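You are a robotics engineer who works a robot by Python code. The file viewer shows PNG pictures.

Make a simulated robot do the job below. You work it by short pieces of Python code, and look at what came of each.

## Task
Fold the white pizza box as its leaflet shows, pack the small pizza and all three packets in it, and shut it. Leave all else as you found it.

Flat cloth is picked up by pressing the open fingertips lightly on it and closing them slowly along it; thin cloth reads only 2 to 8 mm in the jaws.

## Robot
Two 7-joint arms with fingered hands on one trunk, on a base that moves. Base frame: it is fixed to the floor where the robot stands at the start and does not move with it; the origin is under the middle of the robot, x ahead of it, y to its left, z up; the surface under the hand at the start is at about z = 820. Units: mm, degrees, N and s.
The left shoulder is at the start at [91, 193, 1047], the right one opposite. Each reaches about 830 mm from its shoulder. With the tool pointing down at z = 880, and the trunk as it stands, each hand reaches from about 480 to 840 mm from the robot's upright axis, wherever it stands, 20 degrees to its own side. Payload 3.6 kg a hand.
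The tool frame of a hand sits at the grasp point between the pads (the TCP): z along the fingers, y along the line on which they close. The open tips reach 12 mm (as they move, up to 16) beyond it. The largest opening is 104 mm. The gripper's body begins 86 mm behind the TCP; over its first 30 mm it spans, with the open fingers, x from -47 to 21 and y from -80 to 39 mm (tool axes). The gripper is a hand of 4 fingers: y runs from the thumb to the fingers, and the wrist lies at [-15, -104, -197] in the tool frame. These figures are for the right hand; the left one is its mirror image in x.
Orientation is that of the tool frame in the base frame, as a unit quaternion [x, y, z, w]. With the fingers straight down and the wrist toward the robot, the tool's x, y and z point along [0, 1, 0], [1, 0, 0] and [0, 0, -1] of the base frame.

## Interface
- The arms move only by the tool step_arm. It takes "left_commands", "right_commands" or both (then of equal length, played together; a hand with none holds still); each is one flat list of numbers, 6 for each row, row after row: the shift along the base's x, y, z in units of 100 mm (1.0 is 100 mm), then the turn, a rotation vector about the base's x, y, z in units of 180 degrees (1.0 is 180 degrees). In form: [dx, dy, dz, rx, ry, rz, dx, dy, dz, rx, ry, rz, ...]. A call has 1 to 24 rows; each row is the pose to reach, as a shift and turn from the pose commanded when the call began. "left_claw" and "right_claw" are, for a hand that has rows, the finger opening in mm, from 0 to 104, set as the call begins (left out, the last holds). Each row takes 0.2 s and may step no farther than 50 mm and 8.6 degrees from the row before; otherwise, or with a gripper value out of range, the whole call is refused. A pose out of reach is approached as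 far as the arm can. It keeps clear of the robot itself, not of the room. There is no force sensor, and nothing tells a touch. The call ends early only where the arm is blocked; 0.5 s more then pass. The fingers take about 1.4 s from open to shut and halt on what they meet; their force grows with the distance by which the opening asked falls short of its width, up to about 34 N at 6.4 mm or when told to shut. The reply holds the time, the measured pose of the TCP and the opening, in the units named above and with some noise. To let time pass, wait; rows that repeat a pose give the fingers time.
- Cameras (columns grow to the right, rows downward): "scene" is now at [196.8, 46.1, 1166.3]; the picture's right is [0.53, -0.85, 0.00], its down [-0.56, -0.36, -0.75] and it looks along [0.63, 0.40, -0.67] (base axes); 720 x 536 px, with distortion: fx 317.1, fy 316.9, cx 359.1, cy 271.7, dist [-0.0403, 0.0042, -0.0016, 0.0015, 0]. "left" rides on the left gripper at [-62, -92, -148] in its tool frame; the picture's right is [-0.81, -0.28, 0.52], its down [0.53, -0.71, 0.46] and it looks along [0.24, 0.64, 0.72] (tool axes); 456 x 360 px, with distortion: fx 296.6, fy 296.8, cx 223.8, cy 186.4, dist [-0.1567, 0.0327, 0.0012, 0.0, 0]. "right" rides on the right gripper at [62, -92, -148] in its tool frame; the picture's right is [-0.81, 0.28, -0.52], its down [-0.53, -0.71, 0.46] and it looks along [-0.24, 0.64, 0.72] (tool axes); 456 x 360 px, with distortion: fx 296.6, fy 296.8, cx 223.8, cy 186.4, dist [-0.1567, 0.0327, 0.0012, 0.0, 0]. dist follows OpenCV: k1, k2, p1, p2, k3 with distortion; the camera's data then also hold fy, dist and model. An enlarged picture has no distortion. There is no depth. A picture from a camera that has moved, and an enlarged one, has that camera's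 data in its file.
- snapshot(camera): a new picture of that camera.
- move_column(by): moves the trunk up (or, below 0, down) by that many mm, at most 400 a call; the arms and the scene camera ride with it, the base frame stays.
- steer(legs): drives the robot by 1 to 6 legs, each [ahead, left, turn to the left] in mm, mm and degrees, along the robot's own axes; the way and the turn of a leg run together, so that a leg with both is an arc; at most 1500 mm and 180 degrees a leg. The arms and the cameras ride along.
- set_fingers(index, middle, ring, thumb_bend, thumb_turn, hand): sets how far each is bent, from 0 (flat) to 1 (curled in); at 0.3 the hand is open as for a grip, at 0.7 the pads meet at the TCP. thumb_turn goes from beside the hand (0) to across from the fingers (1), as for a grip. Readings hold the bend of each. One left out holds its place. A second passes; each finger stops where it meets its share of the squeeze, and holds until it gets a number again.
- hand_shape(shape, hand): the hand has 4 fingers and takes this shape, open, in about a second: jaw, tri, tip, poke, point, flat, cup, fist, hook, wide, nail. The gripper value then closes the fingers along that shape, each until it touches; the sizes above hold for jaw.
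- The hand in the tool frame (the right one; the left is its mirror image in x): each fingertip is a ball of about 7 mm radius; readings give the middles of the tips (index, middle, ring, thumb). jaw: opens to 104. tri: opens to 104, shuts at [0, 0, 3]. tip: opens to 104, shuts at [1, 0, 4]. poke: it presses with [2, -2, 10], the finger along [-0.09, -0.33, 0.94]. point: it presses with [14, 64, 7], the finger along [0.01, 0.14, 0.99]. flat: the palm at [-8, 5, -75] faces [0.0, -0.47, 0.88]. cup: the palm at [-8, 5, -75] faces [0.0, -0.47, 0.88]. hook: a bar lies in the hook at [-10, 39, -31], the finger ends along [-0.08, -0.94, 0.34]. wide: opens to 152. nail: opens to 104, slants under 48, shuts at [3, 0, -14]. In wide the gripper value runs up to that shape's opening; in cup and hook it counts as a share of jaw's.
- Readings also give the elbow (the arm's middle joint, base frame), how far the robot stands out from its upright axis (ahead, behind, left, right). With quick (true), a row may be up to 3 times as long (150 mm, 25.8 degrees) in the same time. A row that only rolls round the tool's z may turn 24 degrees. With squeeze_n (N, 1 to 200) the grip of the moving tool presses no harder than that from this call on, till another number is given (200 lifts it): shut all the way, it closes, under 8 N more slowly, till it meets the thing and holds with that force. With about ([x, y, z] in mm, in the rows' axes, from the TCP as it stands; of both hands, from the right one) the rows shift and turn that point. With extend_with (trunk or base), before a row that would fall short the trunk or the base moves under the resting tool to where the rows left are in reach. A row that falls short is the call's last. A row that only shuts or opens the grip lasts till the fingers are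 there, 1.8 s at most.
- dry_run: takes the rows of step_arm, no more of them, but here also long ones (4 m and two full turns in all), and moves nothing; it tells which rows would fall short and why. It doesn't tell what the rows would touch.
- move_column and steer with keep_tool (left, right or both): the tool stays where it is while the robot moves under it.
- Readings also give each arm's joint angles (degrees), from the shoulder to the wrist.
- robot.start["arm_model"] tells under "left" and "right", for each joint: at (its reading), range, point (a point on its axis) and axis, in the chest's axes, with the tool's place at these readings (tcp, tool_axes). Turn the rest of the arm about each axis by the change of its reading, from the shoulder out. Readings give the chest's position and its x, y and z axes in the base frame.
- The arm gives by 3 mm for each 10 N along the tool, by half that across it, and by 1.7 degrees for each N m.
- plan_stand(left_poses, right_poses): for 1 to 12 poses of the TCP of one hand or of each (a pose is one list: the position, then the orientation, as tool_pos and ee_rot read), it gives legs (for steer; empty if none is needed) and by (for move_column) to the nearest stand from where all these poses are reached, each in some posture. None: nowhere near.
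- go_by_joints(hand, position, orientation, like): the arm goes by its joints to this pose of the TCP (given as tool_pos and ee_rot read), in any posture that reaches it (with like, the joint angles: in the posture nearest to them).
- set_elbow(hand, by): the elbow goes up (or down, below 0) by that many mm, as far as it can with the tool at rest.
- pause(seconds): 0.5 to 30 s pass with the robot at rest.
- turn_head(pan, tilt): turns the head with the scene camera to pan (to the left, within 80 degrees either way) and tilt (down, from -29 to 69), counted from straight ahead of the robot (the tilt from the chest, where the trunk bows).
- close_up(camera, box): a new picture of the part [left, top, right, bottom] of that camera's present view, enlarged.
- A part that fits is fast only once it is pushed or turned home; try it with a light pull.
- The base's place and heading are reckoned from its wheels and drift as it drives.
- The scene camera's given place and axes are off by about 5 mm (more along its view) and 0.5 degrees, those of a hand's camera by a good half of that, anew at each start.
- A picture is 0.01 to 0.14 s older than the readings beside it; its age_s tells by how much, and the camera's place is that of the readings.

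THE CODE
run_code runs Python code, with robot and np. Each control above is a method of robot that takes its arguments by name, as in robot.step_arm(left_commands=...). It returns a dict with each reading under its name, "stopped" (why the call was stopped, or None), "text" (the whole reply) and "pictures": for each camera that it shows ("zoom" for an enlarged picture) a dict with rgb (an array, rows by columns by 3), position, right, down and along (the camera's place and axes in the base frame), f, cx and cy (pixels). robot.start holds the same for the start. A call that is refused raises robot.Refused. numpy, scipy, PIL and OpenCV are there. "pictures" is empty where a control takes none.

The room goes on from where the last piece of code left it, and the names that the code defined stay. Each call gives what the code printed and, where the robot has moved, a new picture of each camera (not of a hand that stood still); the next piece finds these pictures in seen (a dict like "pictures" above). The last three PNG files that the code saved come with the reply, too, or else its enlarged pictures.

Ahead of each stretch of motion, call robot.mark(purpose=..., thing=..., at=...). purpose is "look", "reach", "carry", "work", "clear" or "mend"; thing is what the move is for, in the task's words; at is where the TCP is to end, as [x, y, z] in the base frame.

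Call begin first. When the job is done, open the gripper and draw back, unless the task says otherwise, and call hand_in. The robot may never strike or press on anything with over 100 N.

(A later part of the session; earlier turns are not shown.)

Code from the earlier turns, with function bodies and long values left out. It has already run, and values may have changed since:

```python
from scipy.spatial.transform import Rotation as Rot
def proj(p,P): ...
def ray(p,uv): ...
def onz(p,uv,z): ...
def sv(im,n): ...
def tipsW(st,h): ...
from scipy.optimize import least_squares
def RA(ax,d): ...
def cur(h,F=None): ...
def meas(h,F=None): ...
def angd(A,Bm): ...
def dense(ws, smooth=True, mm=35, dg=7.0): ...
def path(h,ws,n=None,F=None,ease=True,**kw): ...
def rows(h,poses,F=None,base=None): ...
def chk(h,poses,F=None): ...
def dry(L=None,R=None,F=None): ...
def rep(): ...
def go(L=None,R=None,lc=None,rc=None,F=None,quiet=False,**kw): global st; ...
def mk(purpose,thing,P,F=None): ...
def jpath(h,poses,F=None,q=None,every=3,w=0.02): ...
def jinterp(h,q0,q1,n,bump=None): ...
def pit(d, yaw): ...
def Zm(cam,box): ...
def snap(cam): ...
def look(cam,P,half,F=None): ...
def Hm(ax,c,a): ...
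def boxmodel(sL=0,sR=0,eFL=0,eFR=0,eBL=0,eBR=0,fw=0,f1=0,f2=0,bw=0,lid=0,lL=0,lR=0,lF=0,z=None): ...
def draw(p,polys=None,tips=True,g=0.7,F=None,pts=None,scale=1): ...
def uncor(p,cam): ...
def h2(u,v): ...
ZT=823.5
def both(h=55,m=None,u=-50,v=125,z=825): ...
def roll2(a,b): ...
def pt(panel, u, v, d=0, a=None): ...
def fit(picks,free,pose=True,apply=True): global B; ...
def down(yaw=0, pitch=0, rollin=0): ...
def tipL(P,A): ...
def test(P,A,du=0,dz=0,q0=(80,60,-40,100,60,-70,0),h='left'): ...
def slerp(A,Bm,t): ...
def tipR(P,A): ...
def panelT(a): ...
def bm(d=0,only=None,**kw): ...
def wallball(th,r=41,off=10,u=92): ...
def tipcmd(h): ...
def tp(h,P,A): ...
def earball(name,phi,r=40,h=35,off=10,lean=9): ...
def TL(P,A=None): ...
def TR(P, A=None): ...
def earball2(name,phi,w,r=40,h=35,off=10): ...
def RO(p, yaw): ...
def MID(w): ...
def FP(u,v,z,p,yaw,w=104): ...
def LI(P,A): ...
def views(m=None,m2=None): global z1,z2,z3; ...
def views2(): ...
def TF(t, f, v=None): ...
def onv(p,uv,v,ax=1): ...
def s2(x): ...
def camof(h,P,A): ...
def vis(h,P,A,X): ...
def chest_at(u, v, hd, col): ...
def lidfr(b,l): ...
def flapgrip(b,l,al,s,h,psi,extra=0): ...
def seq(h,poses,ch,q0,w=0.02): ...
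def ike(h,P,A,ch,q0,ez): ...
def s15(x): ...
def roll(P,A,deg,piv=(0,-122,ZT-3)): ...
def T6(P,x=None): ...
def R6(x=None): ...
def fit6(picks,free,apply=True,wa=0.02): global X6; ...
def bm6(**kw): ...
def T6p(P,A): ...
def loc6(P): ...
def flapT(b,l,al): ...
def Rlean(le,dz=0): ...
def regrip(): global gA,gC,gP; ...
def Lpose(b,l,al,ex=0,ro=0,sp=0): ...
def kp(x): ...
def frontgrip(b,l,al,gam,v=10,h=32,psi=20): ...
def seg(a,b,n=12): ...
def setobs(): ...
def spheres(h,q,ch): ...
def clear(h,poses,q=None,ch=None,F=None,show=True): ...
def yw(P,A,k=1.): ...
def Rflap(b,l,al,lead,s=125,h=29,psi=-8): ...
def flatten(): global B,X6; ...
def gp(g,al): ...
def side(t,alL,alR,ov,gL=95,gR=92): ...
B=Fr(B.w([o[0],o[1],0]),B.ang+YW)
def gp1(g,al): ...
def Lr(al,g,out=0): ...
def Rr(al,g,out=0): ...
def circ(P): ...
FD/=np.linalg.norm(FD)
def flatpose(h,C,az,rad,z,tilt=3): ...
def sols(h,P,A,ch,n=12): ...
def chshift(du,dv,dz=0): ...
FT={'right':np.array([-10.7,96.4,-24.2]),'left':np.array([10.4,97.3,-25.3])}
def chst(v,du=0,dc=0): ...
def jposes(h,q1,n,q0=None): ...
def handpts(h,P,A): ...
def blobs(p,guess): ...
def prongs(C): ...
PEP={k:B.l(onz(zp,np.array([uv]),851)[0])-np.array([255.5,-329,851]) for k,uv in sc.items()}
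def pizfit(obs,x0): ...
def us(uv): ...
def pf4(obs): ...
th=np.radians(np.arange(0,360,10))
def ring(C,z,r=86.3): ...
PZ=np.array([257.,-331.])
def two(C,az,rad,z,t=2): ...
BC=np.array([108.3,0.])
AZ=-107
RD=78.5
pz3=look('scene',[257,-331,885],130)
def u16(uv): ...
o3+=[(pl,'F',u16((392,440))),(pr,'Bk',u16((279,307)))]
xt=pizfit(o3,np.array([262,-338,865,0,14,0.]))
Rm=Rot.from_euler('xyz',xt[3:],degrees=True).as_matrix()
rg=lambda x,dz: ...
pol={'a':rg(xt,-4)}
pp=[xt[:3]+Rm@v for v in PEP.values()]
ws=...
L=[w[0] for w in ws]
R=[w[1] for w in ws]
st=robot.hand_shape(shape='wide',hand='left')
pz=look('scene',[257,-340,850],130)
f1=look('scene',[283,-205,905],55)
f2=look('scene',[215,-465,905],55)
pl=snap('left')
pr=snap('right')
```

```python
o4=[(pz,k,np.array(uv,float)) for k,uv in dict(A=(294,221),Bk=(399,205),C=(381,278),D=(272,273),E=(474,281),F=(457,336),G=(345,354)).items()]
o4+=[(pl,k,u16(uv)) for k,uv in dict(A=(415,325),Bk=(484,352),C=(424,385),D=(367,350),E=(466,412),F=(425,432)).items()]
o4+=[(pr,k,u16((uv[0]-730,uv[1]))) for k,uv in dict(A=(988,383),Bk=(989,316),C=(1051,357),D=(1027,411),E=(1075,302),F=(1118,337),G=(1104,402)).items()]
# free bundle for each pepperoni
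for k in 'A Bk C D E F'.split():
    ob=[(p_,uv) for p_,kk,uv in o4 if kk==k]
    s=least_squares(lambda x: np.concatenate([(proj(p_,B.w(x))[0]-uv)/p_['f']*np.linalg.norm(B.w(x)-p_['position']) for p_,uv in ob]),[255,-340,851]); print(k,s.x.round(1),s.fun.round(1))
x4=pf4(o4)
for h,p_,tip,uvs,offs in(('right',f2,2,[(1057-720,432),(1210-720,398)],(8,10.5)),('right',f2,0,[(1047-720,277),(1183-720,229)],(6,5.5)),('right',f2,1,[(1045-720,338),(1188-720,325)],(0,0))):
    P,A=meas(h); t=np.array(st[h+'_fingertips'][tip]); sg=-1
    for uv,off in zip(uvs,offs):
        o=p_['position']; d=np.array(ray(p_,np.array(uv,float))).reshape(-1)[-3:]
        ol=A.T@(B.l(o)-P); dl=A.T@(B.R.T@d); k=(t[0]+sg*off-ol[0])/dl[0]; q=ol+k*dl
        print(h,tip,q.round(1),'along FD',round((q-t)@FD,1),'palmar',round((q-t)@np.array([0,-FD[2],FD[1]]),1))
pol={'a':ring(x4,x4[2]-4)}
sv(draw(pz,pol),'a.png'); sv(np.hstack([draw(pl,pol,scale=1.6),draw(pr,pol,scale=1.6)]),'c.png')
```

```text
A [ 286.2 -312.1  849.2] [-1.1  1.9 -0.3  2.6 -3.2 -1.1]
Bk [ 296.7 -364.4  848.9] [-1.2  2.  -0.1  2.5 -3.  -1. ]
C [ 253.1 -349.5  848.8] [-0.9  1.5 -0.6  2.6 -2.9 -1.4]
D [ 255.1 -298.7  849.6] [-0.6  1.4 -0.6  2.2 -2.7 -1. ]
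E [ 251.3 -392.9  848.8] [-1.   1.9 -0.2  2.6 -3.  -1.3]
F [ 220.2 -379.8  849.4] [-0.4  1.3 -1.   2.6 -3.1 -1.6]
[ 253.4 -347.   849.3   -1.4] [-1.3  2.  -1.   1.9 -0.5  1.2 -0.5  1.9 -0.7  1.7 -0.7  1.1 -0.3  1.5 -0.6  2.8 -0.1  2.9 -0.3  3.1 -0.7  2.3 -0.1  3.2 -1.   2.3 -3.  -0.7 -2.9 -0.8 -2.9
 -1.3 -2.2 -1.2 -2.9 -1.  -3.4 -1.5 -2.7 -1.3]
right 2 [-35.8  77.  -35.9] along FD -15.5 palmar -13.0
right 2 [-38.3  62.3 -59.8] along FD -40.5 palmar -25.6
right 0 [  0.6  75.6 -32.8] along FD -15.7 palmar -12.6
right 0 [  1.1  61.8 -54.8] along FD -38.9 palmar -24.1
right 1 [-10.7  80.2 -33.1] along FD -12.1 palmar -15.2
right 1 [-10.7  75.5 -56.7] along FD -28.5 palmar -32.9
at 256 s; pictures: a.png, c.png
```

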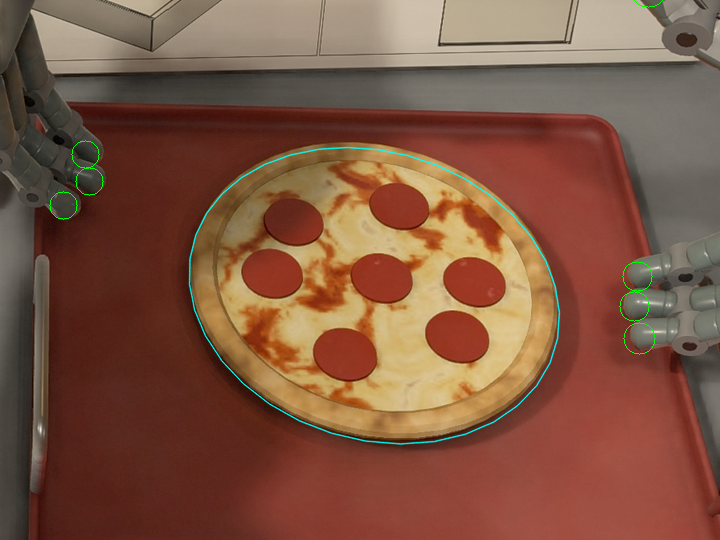

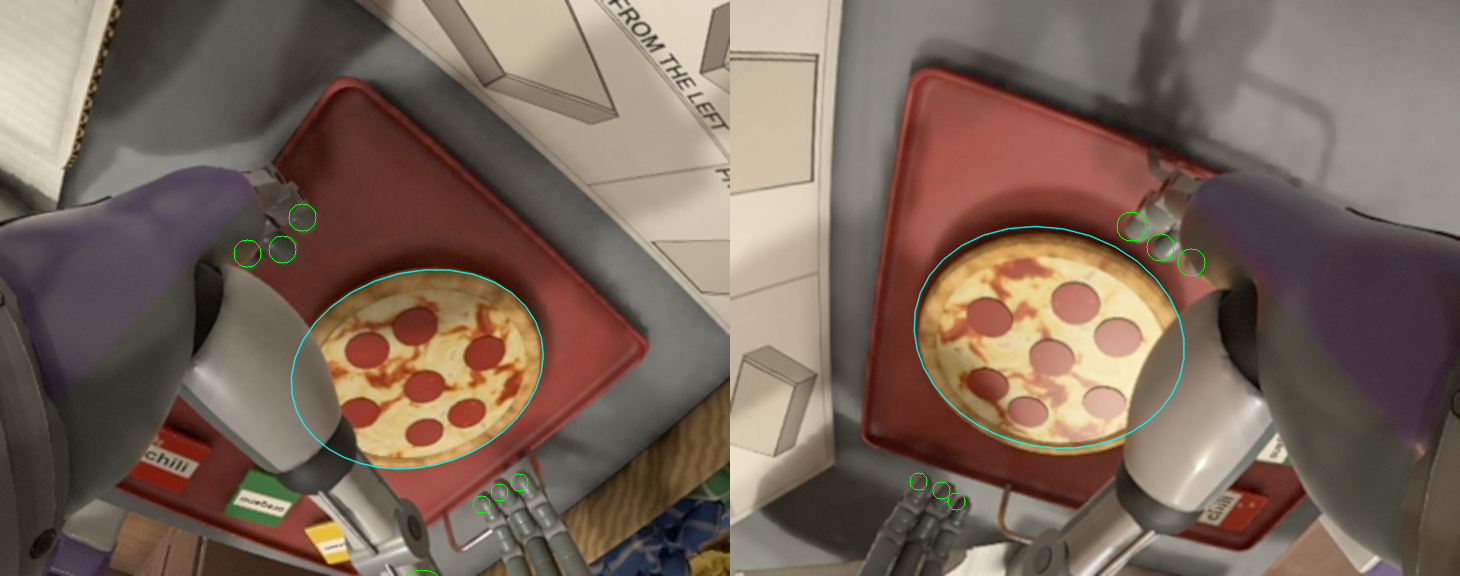

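```python
for uv in[(1138-720,430),(1175-720,535),(1092-720,283)]: print(B.l(onz(f2,np.array(uv,float),882)).round(1))
for uv in[(41,262),(39,480)]: print(B.l(onz(pz,np.array(uv,float),882)).round(1))
PZ=np.array([254.5,-346.5])
FT['right']=np.array([-10.6,82.9,-15.2]); FT['left']=FT['right']*[-1,1,1]
def flatpose(h,C,az,rad,z,tilt=3,roll=0):
    r=np.array([np.cos(np.radians(az)),np.sin(np.radians(az)),0]); t=np.radians(tilt)
    fw=-np.array([0,0,1.])*np.cos(t)-r*np.sin(t); pw=-r*np.cos(t)+np.array([0,0,1.])*np.sin(t)
    pt_=np.array([0,-FD[2],FD[1]]); A=np.array([fw,pw,np.cross(fw,pw)]).T@np.array([FD,pt_,np.cross(FD,pt_)])
    A=RA(r,roll)@A
    return np.array([C[0],C[1],z])+rad*r-A@FT[h],A
def two(C,az,rad,z,t=2,roll=0):
    return flatpose('left',C,az+180,rad,z-1.5,t,roll),flatpose('right',C,az,rad,z+0.3,t,roll)
THB=np.array([0.7,-83.6,-15.2])
def thumbs(w):
    a=w[0][0]+w[0][1]@(THB*[-1,1,1]); b=w[1][0]+w[1][1]@THB; return a,b
AZ=-109
ws=[two(PZ,AZ,97,866,7),two(PZ,AZ,94,848,6),two(PZ,AZ,91,837,6),two(PZ,AZ,85,833,8.5),two(PZ,AZ,78.5,832.5,11)]
for w in ws: a,b=thumbs(w); print(round(np.linalg.norm(a-b),1),end=' ')
L=path('left',[ws[0][0]],n=3)+[w[0] for w in ws[1:]]; R=path('right',[ws[0][1]],n=3)+[w[1] for w in ws[1:]]
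print(chk('left',L),chk('right',R)); qL=clear('left',L); qR=clear('right',R); dry(L,R)
for rl in(7,-7):
    wsC=[two(PZ,AZ,78,880,11),two(PZ*0.9+BC*0.1,AZ-3,78,908,11),two(PZ*0.5+BC*0.5,-123,78,912,11),two(BC,-135,78,900,11),two(BC,-135,78,860,11),two(BC,-135,80,845,3,rl*0.7),two(BC,-135,85,833,-8,rl),two(BC,-135,92.5,832,-15,rl)]
    for i,h in enumerate(('left','right')):
        f,T=dense([ws[-1][i]]+[w[i] for w in wsC]); clear(h,[f(a) for a in np.linspace(0,1,40)],q=(qL,qR)[i])
    dry([ws[-1][0]]+[w[0] for w in wsC],[ws[-1][1]]+[w[1] for w in wsC])
```

```text
[[ 195.8 -480.5  882. ]]
[[ 172.5 -480.8  882. ]]
[[ 230.1 -481.1  882. ]]
[[ 237.7 -189.   882. ]]
[[ 128.  -186.4  882. ]]
56.2 44.9 38.9 40.2 40.7 [20.2  2.5] [19.3  2.5]
left {'table': (111, 6, 8), 'box': (137, 6, 8), 'handles': (76, 6, 8), 'pizza': (82, 6, 8)} [ 84.  -9. -78.  24. 100. -70.  94.]
right {'table': (113, 6, 8), 'box': (338, 6, 8), 'handles': (50, 6, 8), 'pizza': (97, 6, 8)} [ 85.  62. -95.  86. -68.  45. -63.]
every row is in reach
left fingertips at the last pose, as now bent (base frame): [[711.0, 158.0, 832.0], [695.0, 152.0, 833.0], [677.0, 159.0, 832.0], [709.0, 98.0, 988.0]]
right fingertips at the last pose, as now bent (base frame): [[716.0, 3.0, 833.0], [699.0, 2.0, 832.0], [682.0, -1.0, 833.0], [709.0, 60.0, 989.0]]
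left {'table': (111, 0, 8), 'box': (77, 35, 8), 'handles': (76, 0, 8), 'pizza': (82, 0, 8)} [ 81.  46. -86.  97.  77. -84.  96.]
right {'table': (113, 0, 8), 'box': (67, 37, 8), 'handles': (50, 0, 8), 'pizza': (97, 0, 8)} [  78.   -0.  -96.   99. -129.   91.   56.]
every row is in reach
left fingertips at the last pose, as now bent (base frame): [[493.0, 431.0, 830.0], [475.0, 433.0, 830.0], [462.0, 446.0, 834.0], [451.0, 315.0, 943.0]]
right fingertips at the last pose, as now bent (base frame): [[417.0, 264.0, 834.0], [402.0, 270.0, 831.0], [385.0, 276.0, 831.0], [449.0, 381.0, 947.0]]
left {'table': (111, 0, 8), 'box': (68, 38, 8), 'handles': (76, 0, 8), 'pizza': (82, 0, 8)} [ 74.  57. -81. 107.  73. -70.  93.]
right {'table': (113, 0, 8), 'box': (71, 38, 8), 'handles': (50, 0, 8), 'pizza': (97, 0, 8)} [  80.    8.  -94.  100. -119.   78.   49.]
every row is in reach
left fingertips at the last pose, as now bent (base frame): [[493.0, 431.0, 834.0], [475.0, 433.0, 830.0], [463.0, 446.0, 830.0], [425.0, 327.0, 946.0]]
right fingertips at the last pose, as now bent (base frame): [[417.0, 264.0, 830.0], [401.0, 270.0, 831.0], [385.0, 275.0, 836.0], [474.0, 369.0, 945.0]]
at 256 s; pictures: scene
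```

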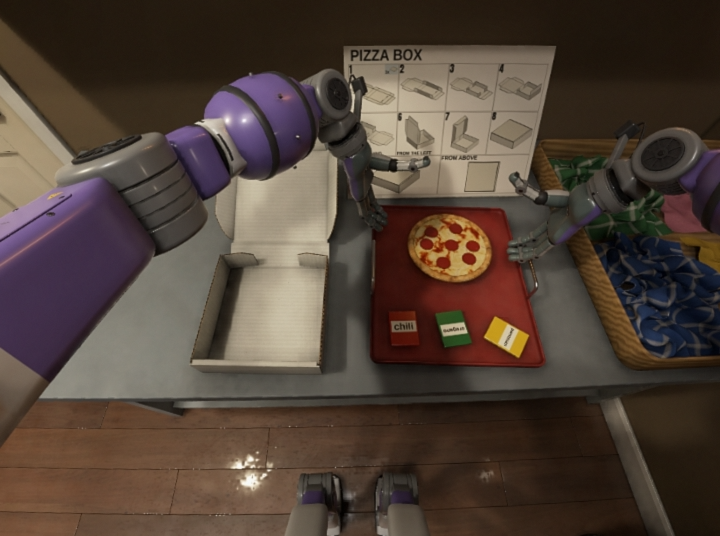

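```python
def two3(C,az,rl,zl,tl,rr,zr,tr): return two(C,az,rl,zl,tl)[0],two(C,az,rr,zr,tr)[1]
ws=[two3(PZ,AZ,102,864,13,96,868,0),two3(PZ,AZ,97,848,13,94,850,-2),two3(PZ,AZ,93,837,13,91.5,838,-1),two3(PZ,AZ,86,833,12,85,833,5),two(PZ,AZ,78.5,832.5,11)]
for w in ws: a,b=thumbs(w); print(round(np.linalg.norm(a-b),1),end=' ')
L=path('left',[ws[0][0]],n=3)+[w[0] for w in ws[1:]]; R=path('right',[ws[0][1]],n=3)+[w[1] for w in ws[1:]]
print(chk('left',L),chk('right',R)); qL=clear('left',L); qR=clear('right',R)
mk('reach','small pizza',R[-1][0])
def pr3(C):
    for h in('left','right'):
        T=np.array([B.l(t) for t in tipsW(st,h)])[:3]; print(h,T.round(1).tolist(),np.linalg.norm(T[:,:2]-C,axis=1).round(1),st[h+'_fingertips'])
go(L,R); pr3(PZ)
pz=look('scene',[254,-346,850],130); sv(draw(pz,{'a':ring(PZ,847,85.5)}),'b.png')
f1=look('scene',[280,-262,850],45); f2=look('scene',[228,-430,850],45)
sv(np.hstack([draw(f1,None),draw(f2,None)]),'a.png')
```

```text
59.3 48.9 44.9 41.8 40.7 [16.8  1. ] [20.4  6. ]
left {'table': (111, 5, 8), 'box': (130, 4, 8), 'handles': (74, 5, 8), 'pizza': (82, 6, 8)} [ 84.  -9. -78.  24. 100. -70.  94.]
right {'table': (113, 6, 8), 'box': (326, 4, 8), 'handles': (50, 6, 8), 'pizza': (97, 6, 8)} [ 84.  62. -94.  86. -68.  45. -62.]
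left P [ 277.  -313.5  905.3] err [1.  3.  1.9] 0.4 w 151.9 q [ 85  -8 -81  25 103 -70  95] el [  63.  -38. 1155.]
right P [ 254.6 -385.2  906.9] err [ 1.6 -1.9  1.7] 0.2 w 152.0 q [ 86  62 -96  86 -67  45 -63] el [ -52. -609. 1200.]
left [[296.3, -275.5, 833.3], [280.2, -269.7, 833.0], [264.7, -261.8, 832.4]] [82.4 81.  85.3] [[-5.9, 82.3, -13.9], [11.2, 82.7, -14.1], [28.4, 84.1, -16.2], [-0.1, -84.2, -14.9]]
right [[247.5, -427.1, 834.6], [231.1, -421.4, 834.4], [214.2, -418.6, 835.1]] [80.9 78.5 82.6] [[6.6, 82.4, -13.9], [-10.7, 82.6, -13.8], [-27.6, 82.8, -16.7], [0.7, -83.6, -15.2]]
at 258 s; pictures: scene, right, left, b.png, a.png
```

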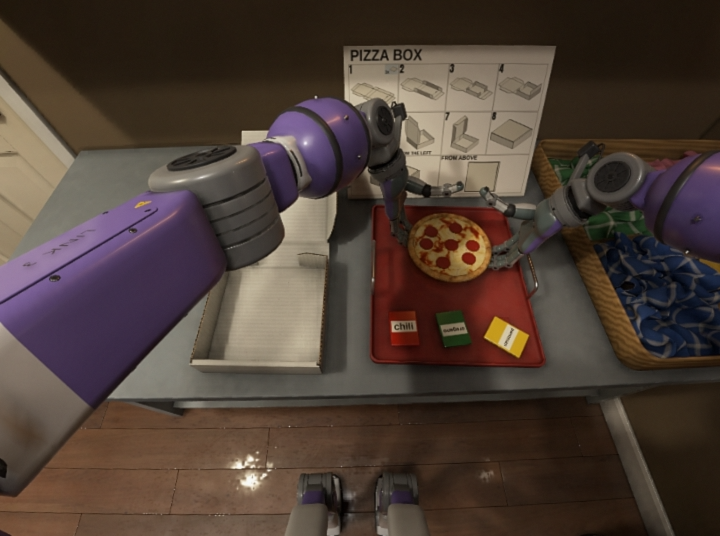

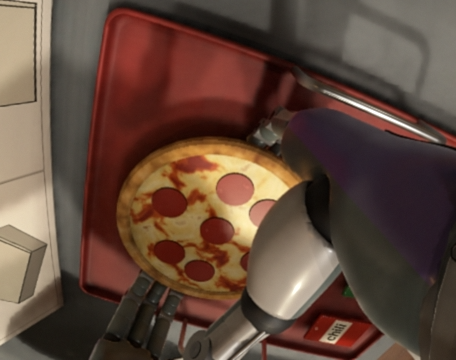

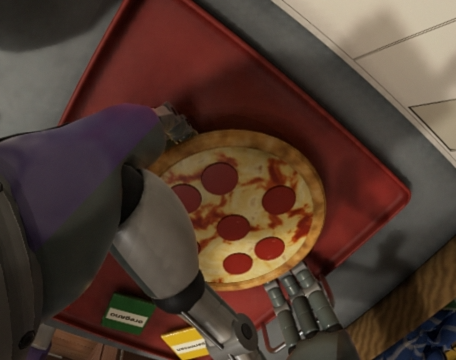

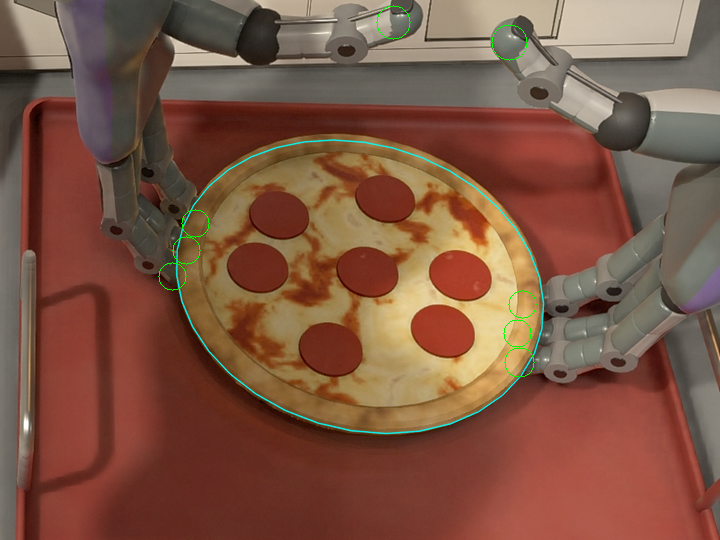

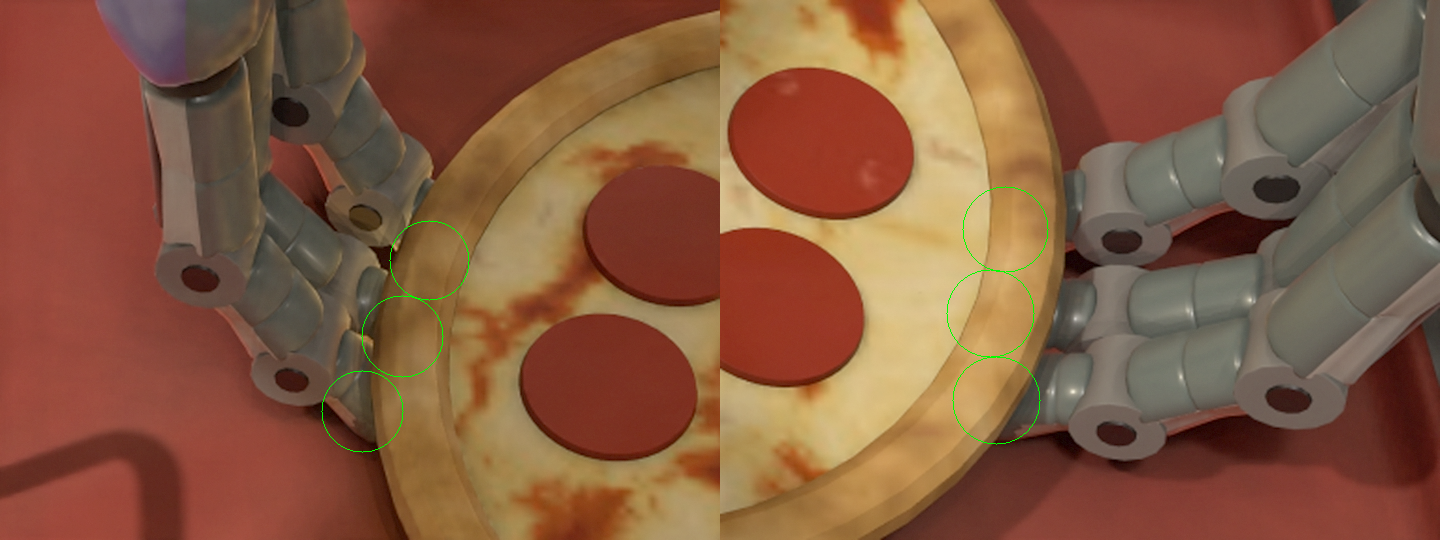

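```python
RD=74.5
ws=[two(PZ,AZ,RD,833,13),two(PZ,AZ,RD,838,13),two(PZ,AZ,RD,846,13),two(PZ,AZ,RD,852,13)]
L=[w[0] for w in ws]; R=[w[1] for w in ws]
mk('carry','small pizza',R[-1][0])
go(L,R); pr3(PZ)
pz=look('scene',[254,-346,870],130); sv(draw(pz,{'a':ring(PZ,868,85.5)}),'b.png')
f1=look('scene',[280,-262,870],45); f2=look('scene',[228,-430,870],45)
sv(np.hstack([draw(f1,None),draw(f2,None)]),'a.png')
import time; time.sleep(2.0)
pzb=look('scene',[254,-346,870],130); sv(draw(pzb,{'a':ring(PZ,868,85.5)}),'c.png')
```

```text
left P [ 275.9 -316.3  924.8] err [0.4 1.6 0.5] 0.3 w 151.5 q [ 86  -5 -79  32 103 -70  98] el [  71.  -20. 1155.]
right P [ 255.1 -383.1  926.2] err [ 1.6 -1.1  0.1] 0.5 w 151.3 q [ 87  63 -94  88 -66  46 -63] el [ -55. -619. 1204.]
left [[294.6, -281.0, 851.3], [279.1, -275.8, 850.7], [264.7, -267.2, 849.6]] [76.8 74.8 79.9] [[-5.9, 82.3, -13.9], [10.5, 82.7, -13.6], [26.9, 84.8, -16.5], [-0.1, -84.2, -14.9]]
right [[248.6, -423.7, 851.8], [232.3, -416.1, 851.7], [214.3, -415.7, 852.1]] [77.4 73.1 80.1] [[6.6, 83.5, -14.4], [-11.2, 82.9, -12.6], [-28.4, 84.2, -17.9], [0.7, -83.6, -15.2]]
at 260 s; pictures: scene, right, left, b.png, a.png, c.png
```

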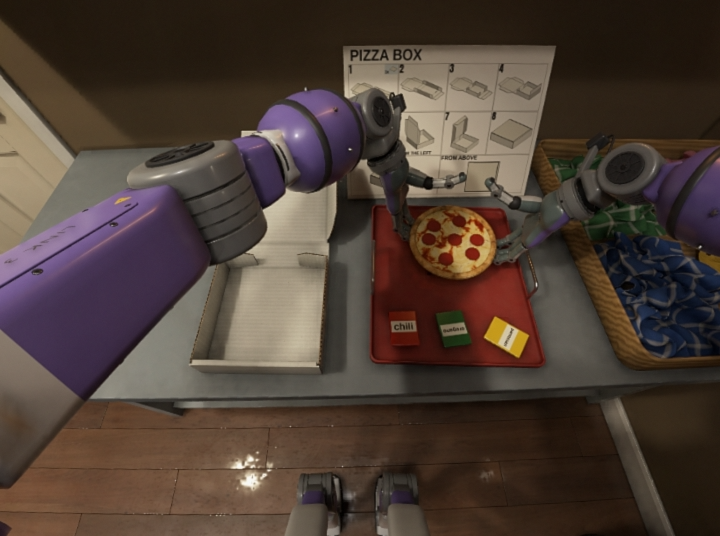

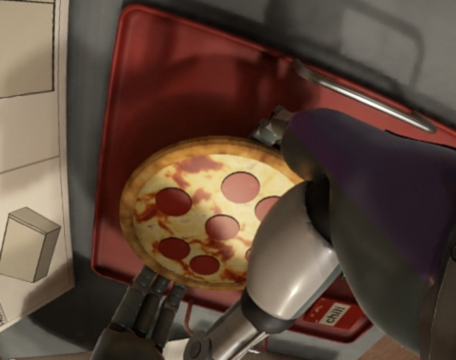

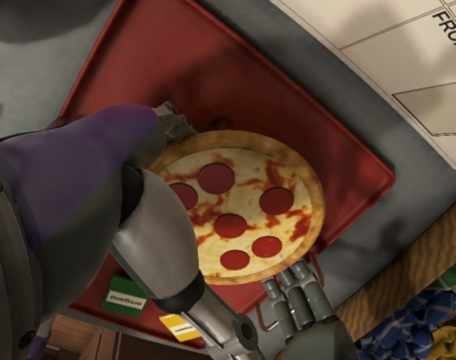

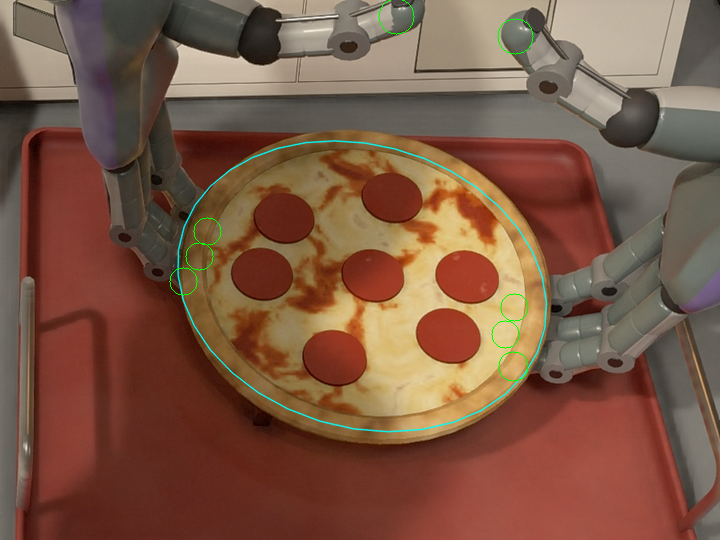

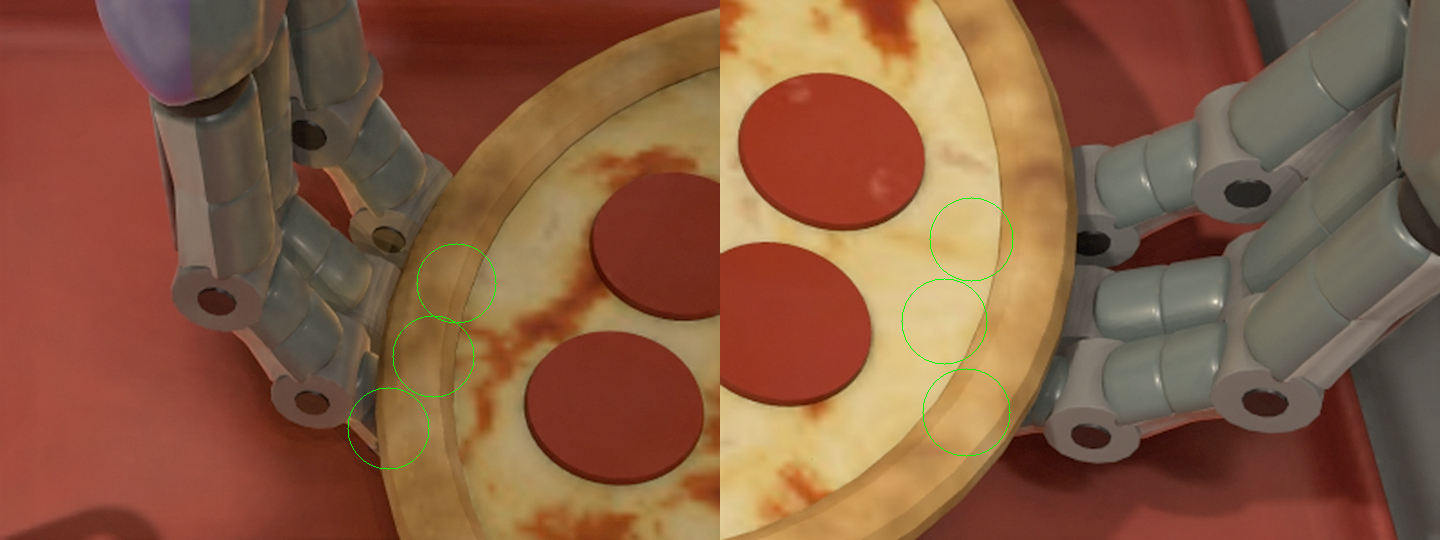

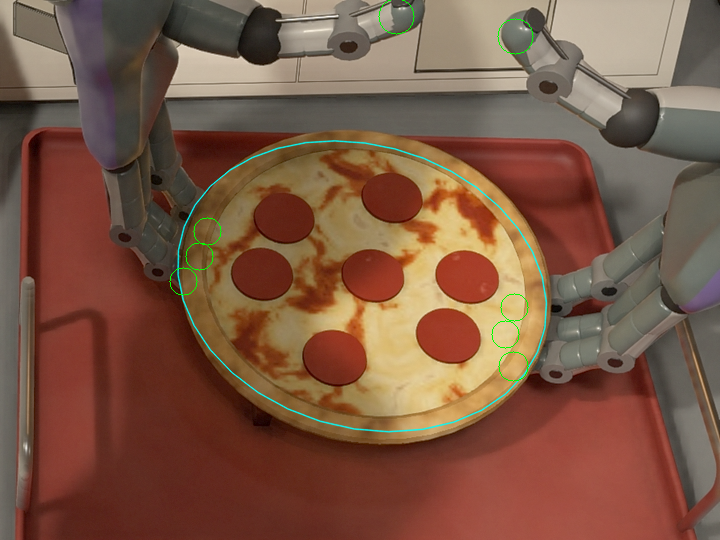

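```python
pl=snap('left'); pr=snap('right')
o5=[(pz,k,np.array(uv,float)) for k,uv in dict(A=(284,217),Bk=(391,197),C=(373,275),D=(262,273),E=(467,276),F=(448,335),G=(335,357)).items()]
x5=pizfit(o5,np.array([254,-346,872,0,0,0.]))
o5b=o5+[(pl,k,np.array(uv,float)) for k,uv in dict(A=(216,178),Bk=(277,201),C=(231,226),E=(266,247),F=(234,259)).items()]+[(pr,k,np.array(uv,float)) for k,uv in dict(A=(173,248),Bk=(173,202),C=(222,227),D=(205,265),E=(240,187)).items()]
x5=pizfit(o5b,np.array([254,-346,872,0,0,0.]))
print('before',pizfit(o4,np.array([254,-346,850,0,0,0.])))
Rm=Rot.from_euler('xyz',x5[3:],degrees=True).as_matrix()
ax=np.array([np.cos(np.radians(AZ)),np.sin(np.radians(AZ)),0]); lat=np.array([-ax[1],ax[0],0])
for h in('left','right'):
    for i in(0,1,2):
        d=B.l(tipsW(st,h)[i])-x5[:3]; t=Rm.T@d; print(h,i,'rad',round(np.hypot(*t[:2]),1),'z',round(t[2],1),'lat',round(d@lat,1))
pp=[x5[:3]+Rm@v for v in PEP.values()]; pol={'a':rg(x5,-3)}
sv(np.hstack([draw(pl,pol,scale=1.6,pts=pp),draw(pr,pol,scale=1.6,pts=pp)]),'c.png'); sv(draw(pz,pol,pts=pp),'b.png')
```

```text
[ 251.9 -348.2  872.5   -1.6   -5.9   -1. ] 0.3
[ 251.8 -347.6  871.3   -0.9   -5.8   -0.7] 3.0
[ 253.4 -347.   849.4    0.7    0.9   -1.3] 3.4
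before [ 253.4 -347.   849.4    0.7    0.9   -1.3]
left 0 rad 78.3 z -23.1 lat 18.8
left 1 rad 76.4 z -22.0 lat 2.4
left 2 rad 81.5 z -21.5 lat -14.0
right 0 rad 75.9 z -20.3 lat 21.6
right 1 rad 71.5 z -18.6 lat 3.8
right 2 rad 78.4 z -16.4 lat -13.3
at 260 s; pictures: c.png, b.png
```

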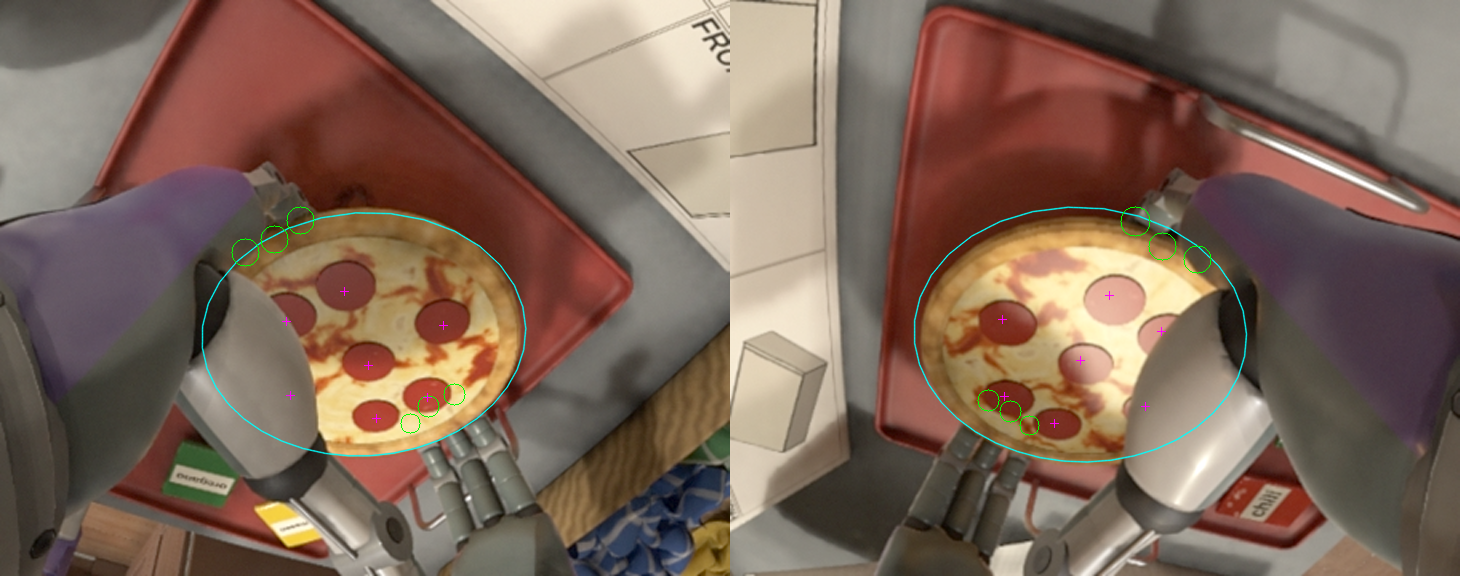

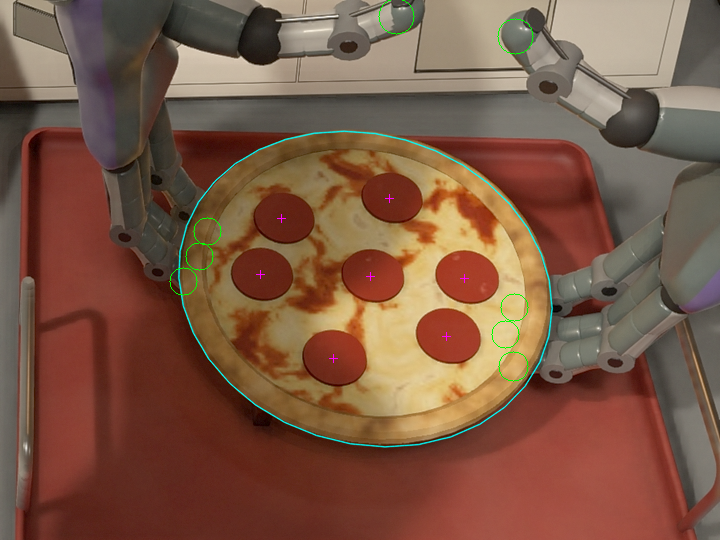

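```python
from scipy.interpolate import PchipInterpolator
K=np.array([[254.5,-346.5,-109,852],[250,-345,-109.5,880],[228,-322,-112,903],[165,-200,-121,911],[120,-70,-131,910],[108.3,-5,-134.7,902],[108.3,0,-135,888]])
s_=np.r_[0,np.cumsum(np.linalg.norm(np.diff(K[:,[0,1,3]],axis=0),axis=1))]
fK=PchipInterpolator(s_,K); x=np.arange(1,24)/23; x=0.3*x+0.7*x*x*(3-2*x)
ws=[two(k[:2],k[2],RD,k[3],13) for k in fK(x*s_[-1])]
L=[w[0] for w in ws]; R=[w[1] for w in ws]
print(chk('left',L),chk('right',R)); clear('left',L); clear('right',R); dry(L,R)
```

```text
[24.6  1.9] [26.1  1.9]
left {'table': (137, 0, 8), 'box': (110, 22, 8), 'handles': (97, 0, 8), 'pizza': (107, 0, 8)} [ 82.  51. -78.  83. 109. -90.  73.]
right {'table': (139, 0, 8), 'box': (109, 22, 8), 'handles': (76, 0, 8), 'pizza': (120, 0, 8)} [  76.   16.  -95.  126. -154.   82.   65.]
every row is in reach
left fingertips at the last pose, as now bent (base frame): [[485.0, 413.0, 889.0], [470.0, 419.0, 887.0], [455.0, 430.0, 888.0], [458.0, 369.0, 1046.0]]
right fingertips at the last pose, as now bent (base frame): [[425.0, 280.0, 889.0], [410.0, 288.0, 887.0], [392.0, 290.0, 888.0], [441.0, 330.0, 1046.0]]
at 260 s; pictures: scene
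```

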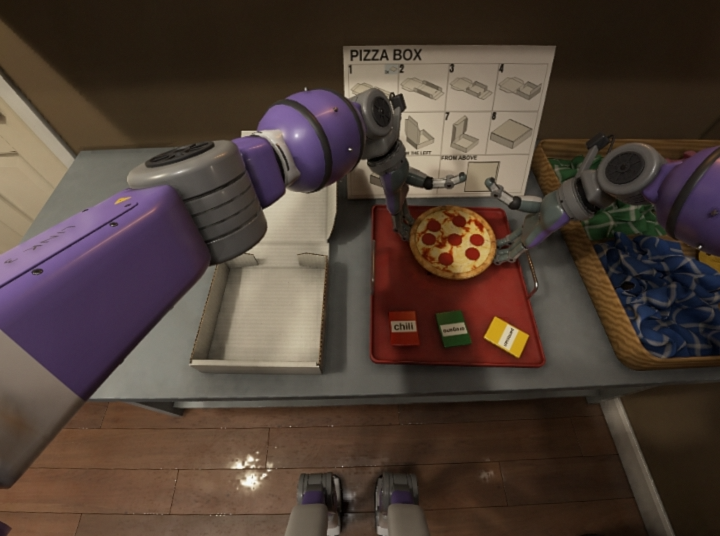

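```python
mk('carry','small pizza',R[-1][0])
go(L,R); pr3(BC)
p=look('scene',[108,0,870],190); sv(draw(p,bm(),scale=1.5),'a.png')
pl=snap('left'); pr=snap('right'); sv(np.hstack([draw(pl,bm(),scale=1.6),draw(pr,bm(),scale=1.6)]),'c.png')
```

```text
left P [140.   16.9 963.2] err [0.3 0.5 2.9] 0.5 w 151.5 q [ 83  51 -79  83 109 -90  73] el [ -18.  257. 1181.]
right P [ 92.3 -31.5 960.9] err [ 0.4 -0.1 -1.2] 0.4 w 152.0 q [  79   16  -97  126 -153   81   67] el [  57. -408. 1110.]
left [[173.0, 41.0, 889.0], [160.7, 52.9, 888.3], [151.2, 65.0, 889.0]] [76.6 74.4 77.9] [[-6.1, 83.2, -14.5], [11.0, 83.7, -14.1], [26.2, 83.6, -16.2], [-0.1, -84.2, -14.9]]
right [[68.5, -64.5, 888.1], [57.8, -50.6, 886.0], [43.1, -43.0, 886.4]] [75.8 71.5 78.1] [[6.2, 81.7, -15.4], [-11.2, 82.9, -12.6], [-27.0, 84.1, -17.5], [0.7, -83.6, -15.2]]
at 265 s; pictures: scene, right, left, a.png, c.png
```

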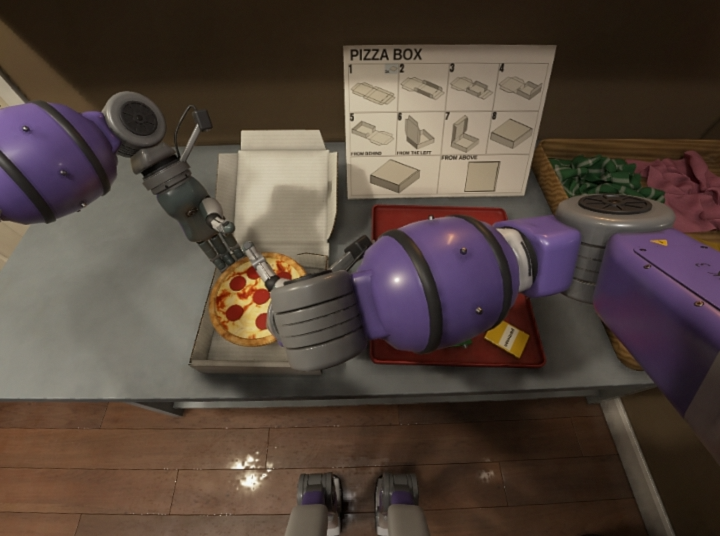

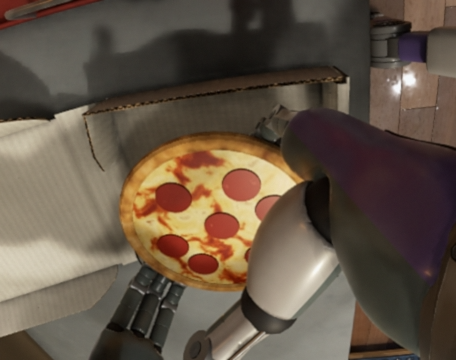

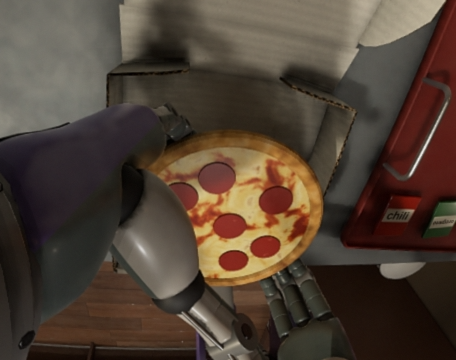

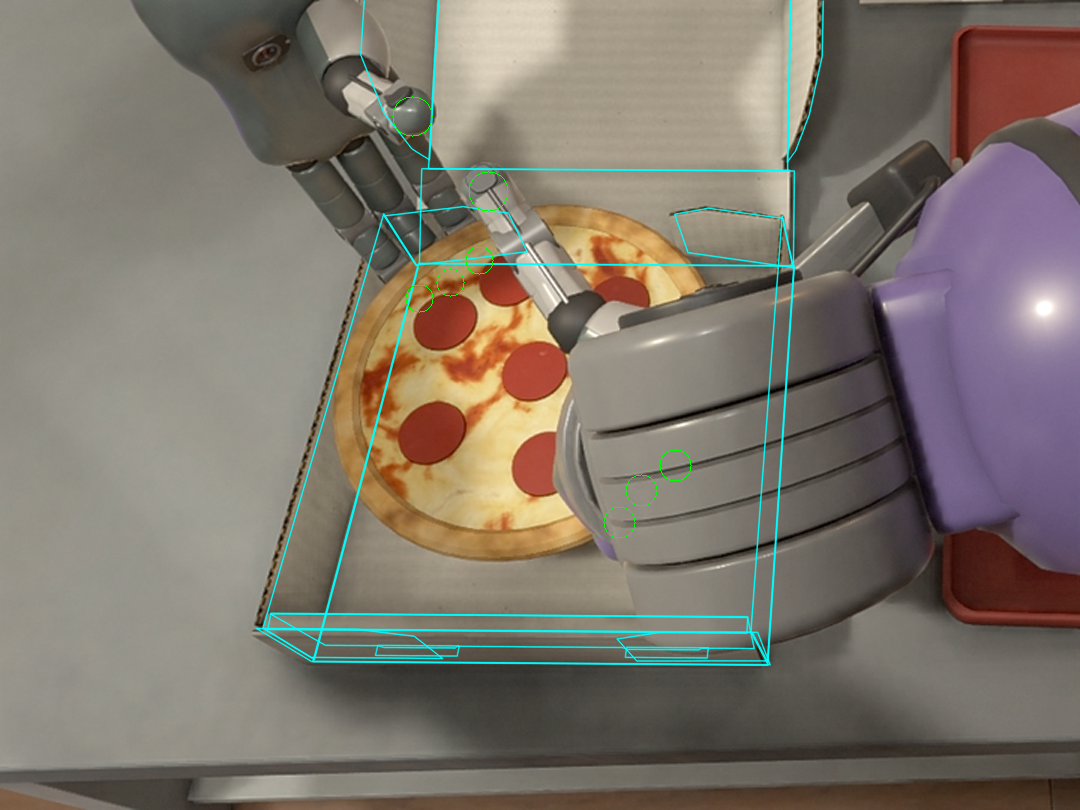

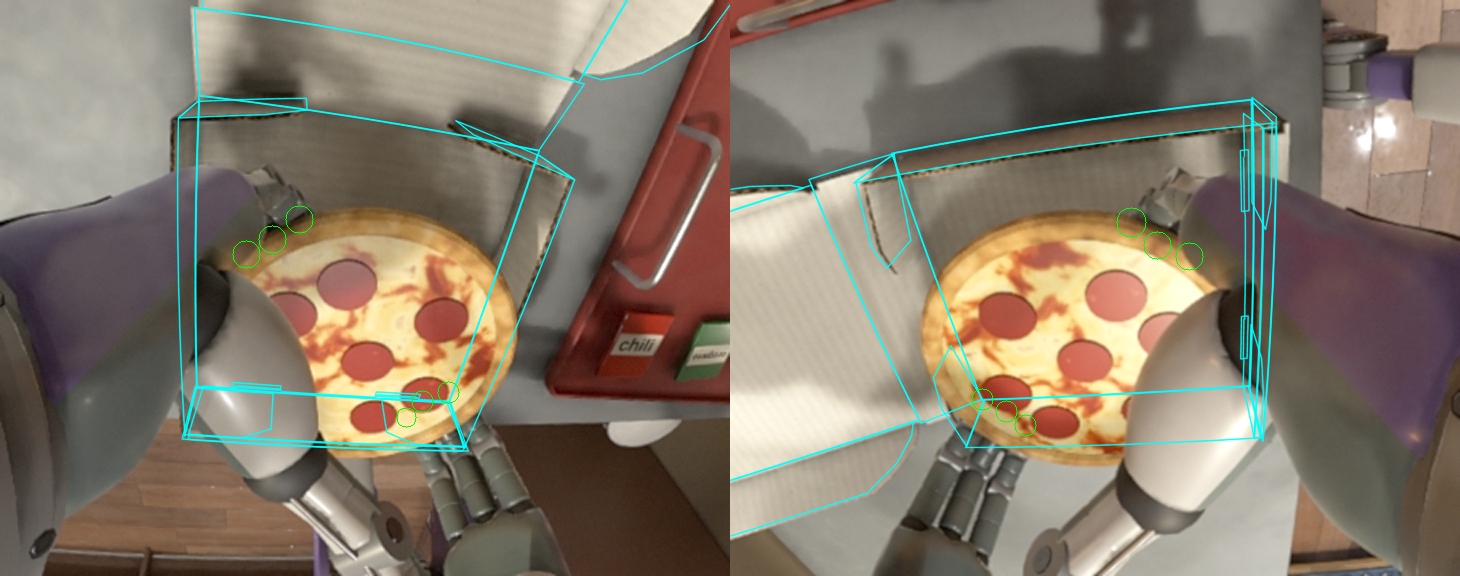

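```python
BC=np.array([107.5,1.0])
PM=np.array([0,-FD[2],FD[1]])
def fp2(h,az,rad,z,t,roll,yaw):
    P,A=flatpose(h,BC,az,rad,z,t,0); r=np.array([np.cos(np.radians(az)),np.sin(np.radians(az)),0])
    c=np.r_[BC,z+25]+(rad+15)*r; M=RA([0,0,1],yaw)@RA(r,roll)
    return c+M@(P-c),M@A
def tw2(rad,z,t,roll,yaw): return fp2('left',45,rad,z-2,t,roll,yaw),fp2('right',-135,rad,z+0.8,t,roll,yaw)
def handpts(h,P,A):
    m=np.array([-1,1,1]) if h=='left' else np.ones(3); f=[]
    for tip,dip,pip in(([6.6,82.4,-13.9],[7.5,75.6,-32.8],[9,61.8,-54.8]),([-10.7,82.6,-13.8],[-10.7,80.2,-33.1],[-10.7,75.5,-56.7]),([-27.8,83.4,-16.8],[-28.5,77,-35.9],[-30,62.3,-59.8])):
        tip,dip,pip=[np.array(a,float) for a in(tip,dip,pip)]; mcp=pip-45*FD
        for a,b in((tip,dip),(dip,pip),(pip,mcp)):
            f+=[(x,7) for x in np.linspace(a,b,6)]
        for s in(-6,6): f+=[(pip+[s,0,0]+6*(np.cos(a)*FD+np.sin(a)*PM),2) for a in np.linspace(0,6.28,12)]
    t=[(x,9) for x in np.linspace([0.7,-83.6,-15.2],[2,-84,-35],4)]+[(x,10) for x in np.linspace([2,-84,-35],[4,-70,-65],5)]+[(x,15) for x in np.linspace([4,-66,-72],[5,-45,-110],5)]
    W=lambda l:(np.array([P+A@(x*m) for x,r in l]),np.array([r for x,r in l]))
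    return W(f),W(t)
def ev(w):
    o=[];T=[]
    for h,(P,A) in zip(('left','right'),w):
        (X,r),t=handpts(h,P,A); T.append(t)
        dz=np.maximum(0,X[:,2]-876); dw=np.minimum(100.7-np.abs(X[:,0]-BC[0]),101.5-np.abs(X[:,1]-BC[1]))
        d=np.where(dw>0,np.hypot(dw,dz),np.where(dz>0,np.where(dw>-4,dz,np.hypot(dw+4,dz)),dw))-r
        o+=[round(d.min(),1),round((X[:,2]-r).min()-ZT,1)]
    D=np.linalg.norm(T[0][0][:,None]-T[1][0][None],axis=2)-T[0][1][:,None]-T[1][1][None]
    return o+[round(D.min(),1)]
KD=[(74.5,876,13,0,0),(75,864,12,1,0),(76,853,9,3.5,-1),(78,845,4,5.5,-2),(81.5,838,-3,6.5,-2.5),(86,835,-9,7,-2.5),(90.5,835,-13,7,-2.5),(95,839,-14,7,-2.5),(98,853,-10,7,-2.5),(103,876,-2,6,-2),(113,902,7,3,0)]
for sg in(1,-1):
    print('sg',sg)
    for k in KD: print(k,ev(tw2(k[0],k[1],k[2],k[3],sg*k[4])))
```

```text
sg 1
(74.5, 876, 13, 0, 0) [np.float64(18.4), np.float64(43.3), np.float64(19.2), np.float64(46.1), np.float64(25.7)]
(75, 864, 12, 1, 0) [np.float64(12.4), np.float64(31.2), np.float64(12.8), np.float64(34.1), np.float64(21.5)]
(76, 853, 9, 3.5, -1) [np.float64(4.9), np.float64(19.5), np.float64(5.7), np.float64(22.4), np.float64(10.1)]
(78, 845, 4, 5.5, -2) [np.float64(3.1), np.float64(10.8), np.float64(1.9), np.float64(14.1), np.float64(-0.1)]
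(81.5, 838, -3, 6.5, -2.5) [np.float64(3.5), np.float64(3.4), np.float64(0.7), np.float64(7.0), np.float64(0.7)]
(86, 835, -9, 7, -2.5) [np.float64(3.3), np.float64(0.1), np.float64(0.4), np.float64(4.0), np.float64(0.6)]
(90.5, 835, -13, 7, -2.5) [np.float64(2.3), np.float64(0.0), np.float64(-0.1), np.float64(4.1), np.float64(-1.0)]
(95, 839, -14, 7, -2.5) [np.float64(-0.3), np.float64(4.0), np.float64(0.6), np.float64(8.2), np.float64(-1.6)]
(98, 853, -10, 7, -2.5) [np.float64(2.4), np.float64(18.1), np.float64(2.3), np.float64(22.1), np.float64(-1.3)]
(103, 876, -2, 6, -2) [np.float64(4.8), np.float64(41.5), np.float64(7.0), np.float64(45.1), np.float64(9.7)]
(113, 902, 7, 3, 0) [np.float64(18.4), np.float64(68.6), np.float64(20.5), np.float64(71.6), np.float64(71.2)]
sg -1
(74.5, 876, 13, 0, 0) [np.float64(18.4), np.float64(43.3), np.float64(19.2), np.float64(46.1), np.float64(25.7)]
(75, 864, 12, 1, 0) [np.float64(12.4), np.float64(31.2), np.float64(12.8), np.float64(34.1), np.float64(21.5)]
(76, 853, 9, 3.5, -1) [np.float64(4.8), np.float64(19.5), np.float64(5.6), np.float64(22.4), np.float64(13.4)]
(78, 845, 4, 5.5, -2) [np.float64(2.7), np.float64(10.8), np.float64(1.7), np.float64(14.1), np.float64(12.5)]
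(81.5, 838, -3, 6.5, -2.5) [np.float64(2.5), np.float64(3.4), np.float64(-0.0), np.float64(7.0), np.float64(17.5)]
(86, 835, -9, 7, -2.5) [np.float64(2.0), np.float64(0.1), np.float64(-0.6), np.float64(4.0), np.float64(17.8)]
(90.5, 835, -13, 7, -2.5) [np.float64(0.8), np.float64(0.0), np.float64(-0.7), np.float64(4.1), np.float64(17.1)]
(95, 839, -14, 7, -2.5) [np.float64(-1.8), np.float64(4.0), np.float64(-0.7), np.float64(8.2), np.float64(17.0)]
(98, 853, -10, 7, -2.5) [np.float64(2.1), np.float64(18.1), np.float64(1.3), np.float64(22.1), np.float64(18.2)]
(103, 876, -2, 6, -2) [np.float64(6.0), np.float64(41.5), np.float64(6.1), np.float64(45.1), np.float64(21.4)]
(113, 902, 7, 3, 0) [np.float64(18.4), np.float64(68.6), np.float64(20.5), np.float64(71.6), np.float64(71.2)]
at 265 s; pictures: none, as the robot has not moved
```

```python
KD=[(74.5,884,13,0,0),(74.5,875,13,0,0),(75,864,12,1.5,0.3),(76,854,9,3.5,1),(78,846,4,5,1.5),(81.5,839,-3,5.5,1.7),(85.5,835.5,-9,5.7,1.7),(89,835,-12,5.7,1.7),(92,835.5,-14,5.7,1.7),(95,839,-14.5,5.7,1.7),(98,853,-10,5.7,1.7),(103,876,-2,5,1.5),(113,902,6,3,0)]
for k in KD[3:]: print(k,np.array(ev(tw2(*k))))
ws=[tw2(*k) for k in KD[:10]]; L=[w[0] for w in ws]; R=[w[1] for w in ws]
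print(chk('left',L),chk('right',R)); clear('left',L); clear('right',R); dry(L,R)
```

```text
(76, 854, 9, 3.5, 1) [ 5.5 20.5  6.5 23.4 13.4]
(78, 846, 4, 5, 1.5) [ 3.1 11.9  2.2 15.2  8.8]
(81.5, 839, -3, 5.5, 1.7) [ 2.9  4.6  0.6  8.3 10.6]
(85.5, 835.5, -9, 5.7, 1.7) [2.8 1.  0.3 4.9 9.7]
(89, 835, -12, 5.7, 1.7) [ 1.9  0.4 -0.1  4.4  9.4]
(92, 835.5, -14, 5.7, 1.7) [ 0.8  0.8 -0.7  5.   9.1]
(95, 839, -14.5, 5.7, 1.7) [-1.   4.3  0.3  8.5  8.9]
(98, 853, -10, 5.7, 1.7) [ 2.6 18.4  1.7 22.4 10. ]
(103, 876, -2, 5, 1.5) [ 5.8 41.8  6.1 45.4 16.6]
(113, 902, 6, 3, 0) [18.3 68.5 20.5 71.7 66. ]
[14.5  7. ] [14.4  7. ]
left {'table': (121, 7, 8), 'box': (77, 5, 8), 'handles': (202, 8, 6), 'pizza': (273, 8, 6)} [ 84.  49. -88.  99.  79. -81.  97.]
right {'table': (124, 8, 8), 'box': (72, 6, 8), 'handles': (155, 5, 8), 'pizza': (221, 5, 5)} [  79.    1.  -95.  102. -128.   91.   55.]
every row is in reach
left fingertips at the last pose, as now bent (base frame): [[491.0, 435.0, 837.0], [475.0, 441.0, 838.0], [461.0, 449.0, 840.0], [449.0, 322.0, 953.0]]
right fingertips at the last pose, as now bent (base frame): [[417.0, 261.0, 842.0], [402.0, 269.0, 838.0], [386.0, 272.0, 839.0], [447.0, 378.0, 956.0]]
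at 265 s; pictures: scene
```

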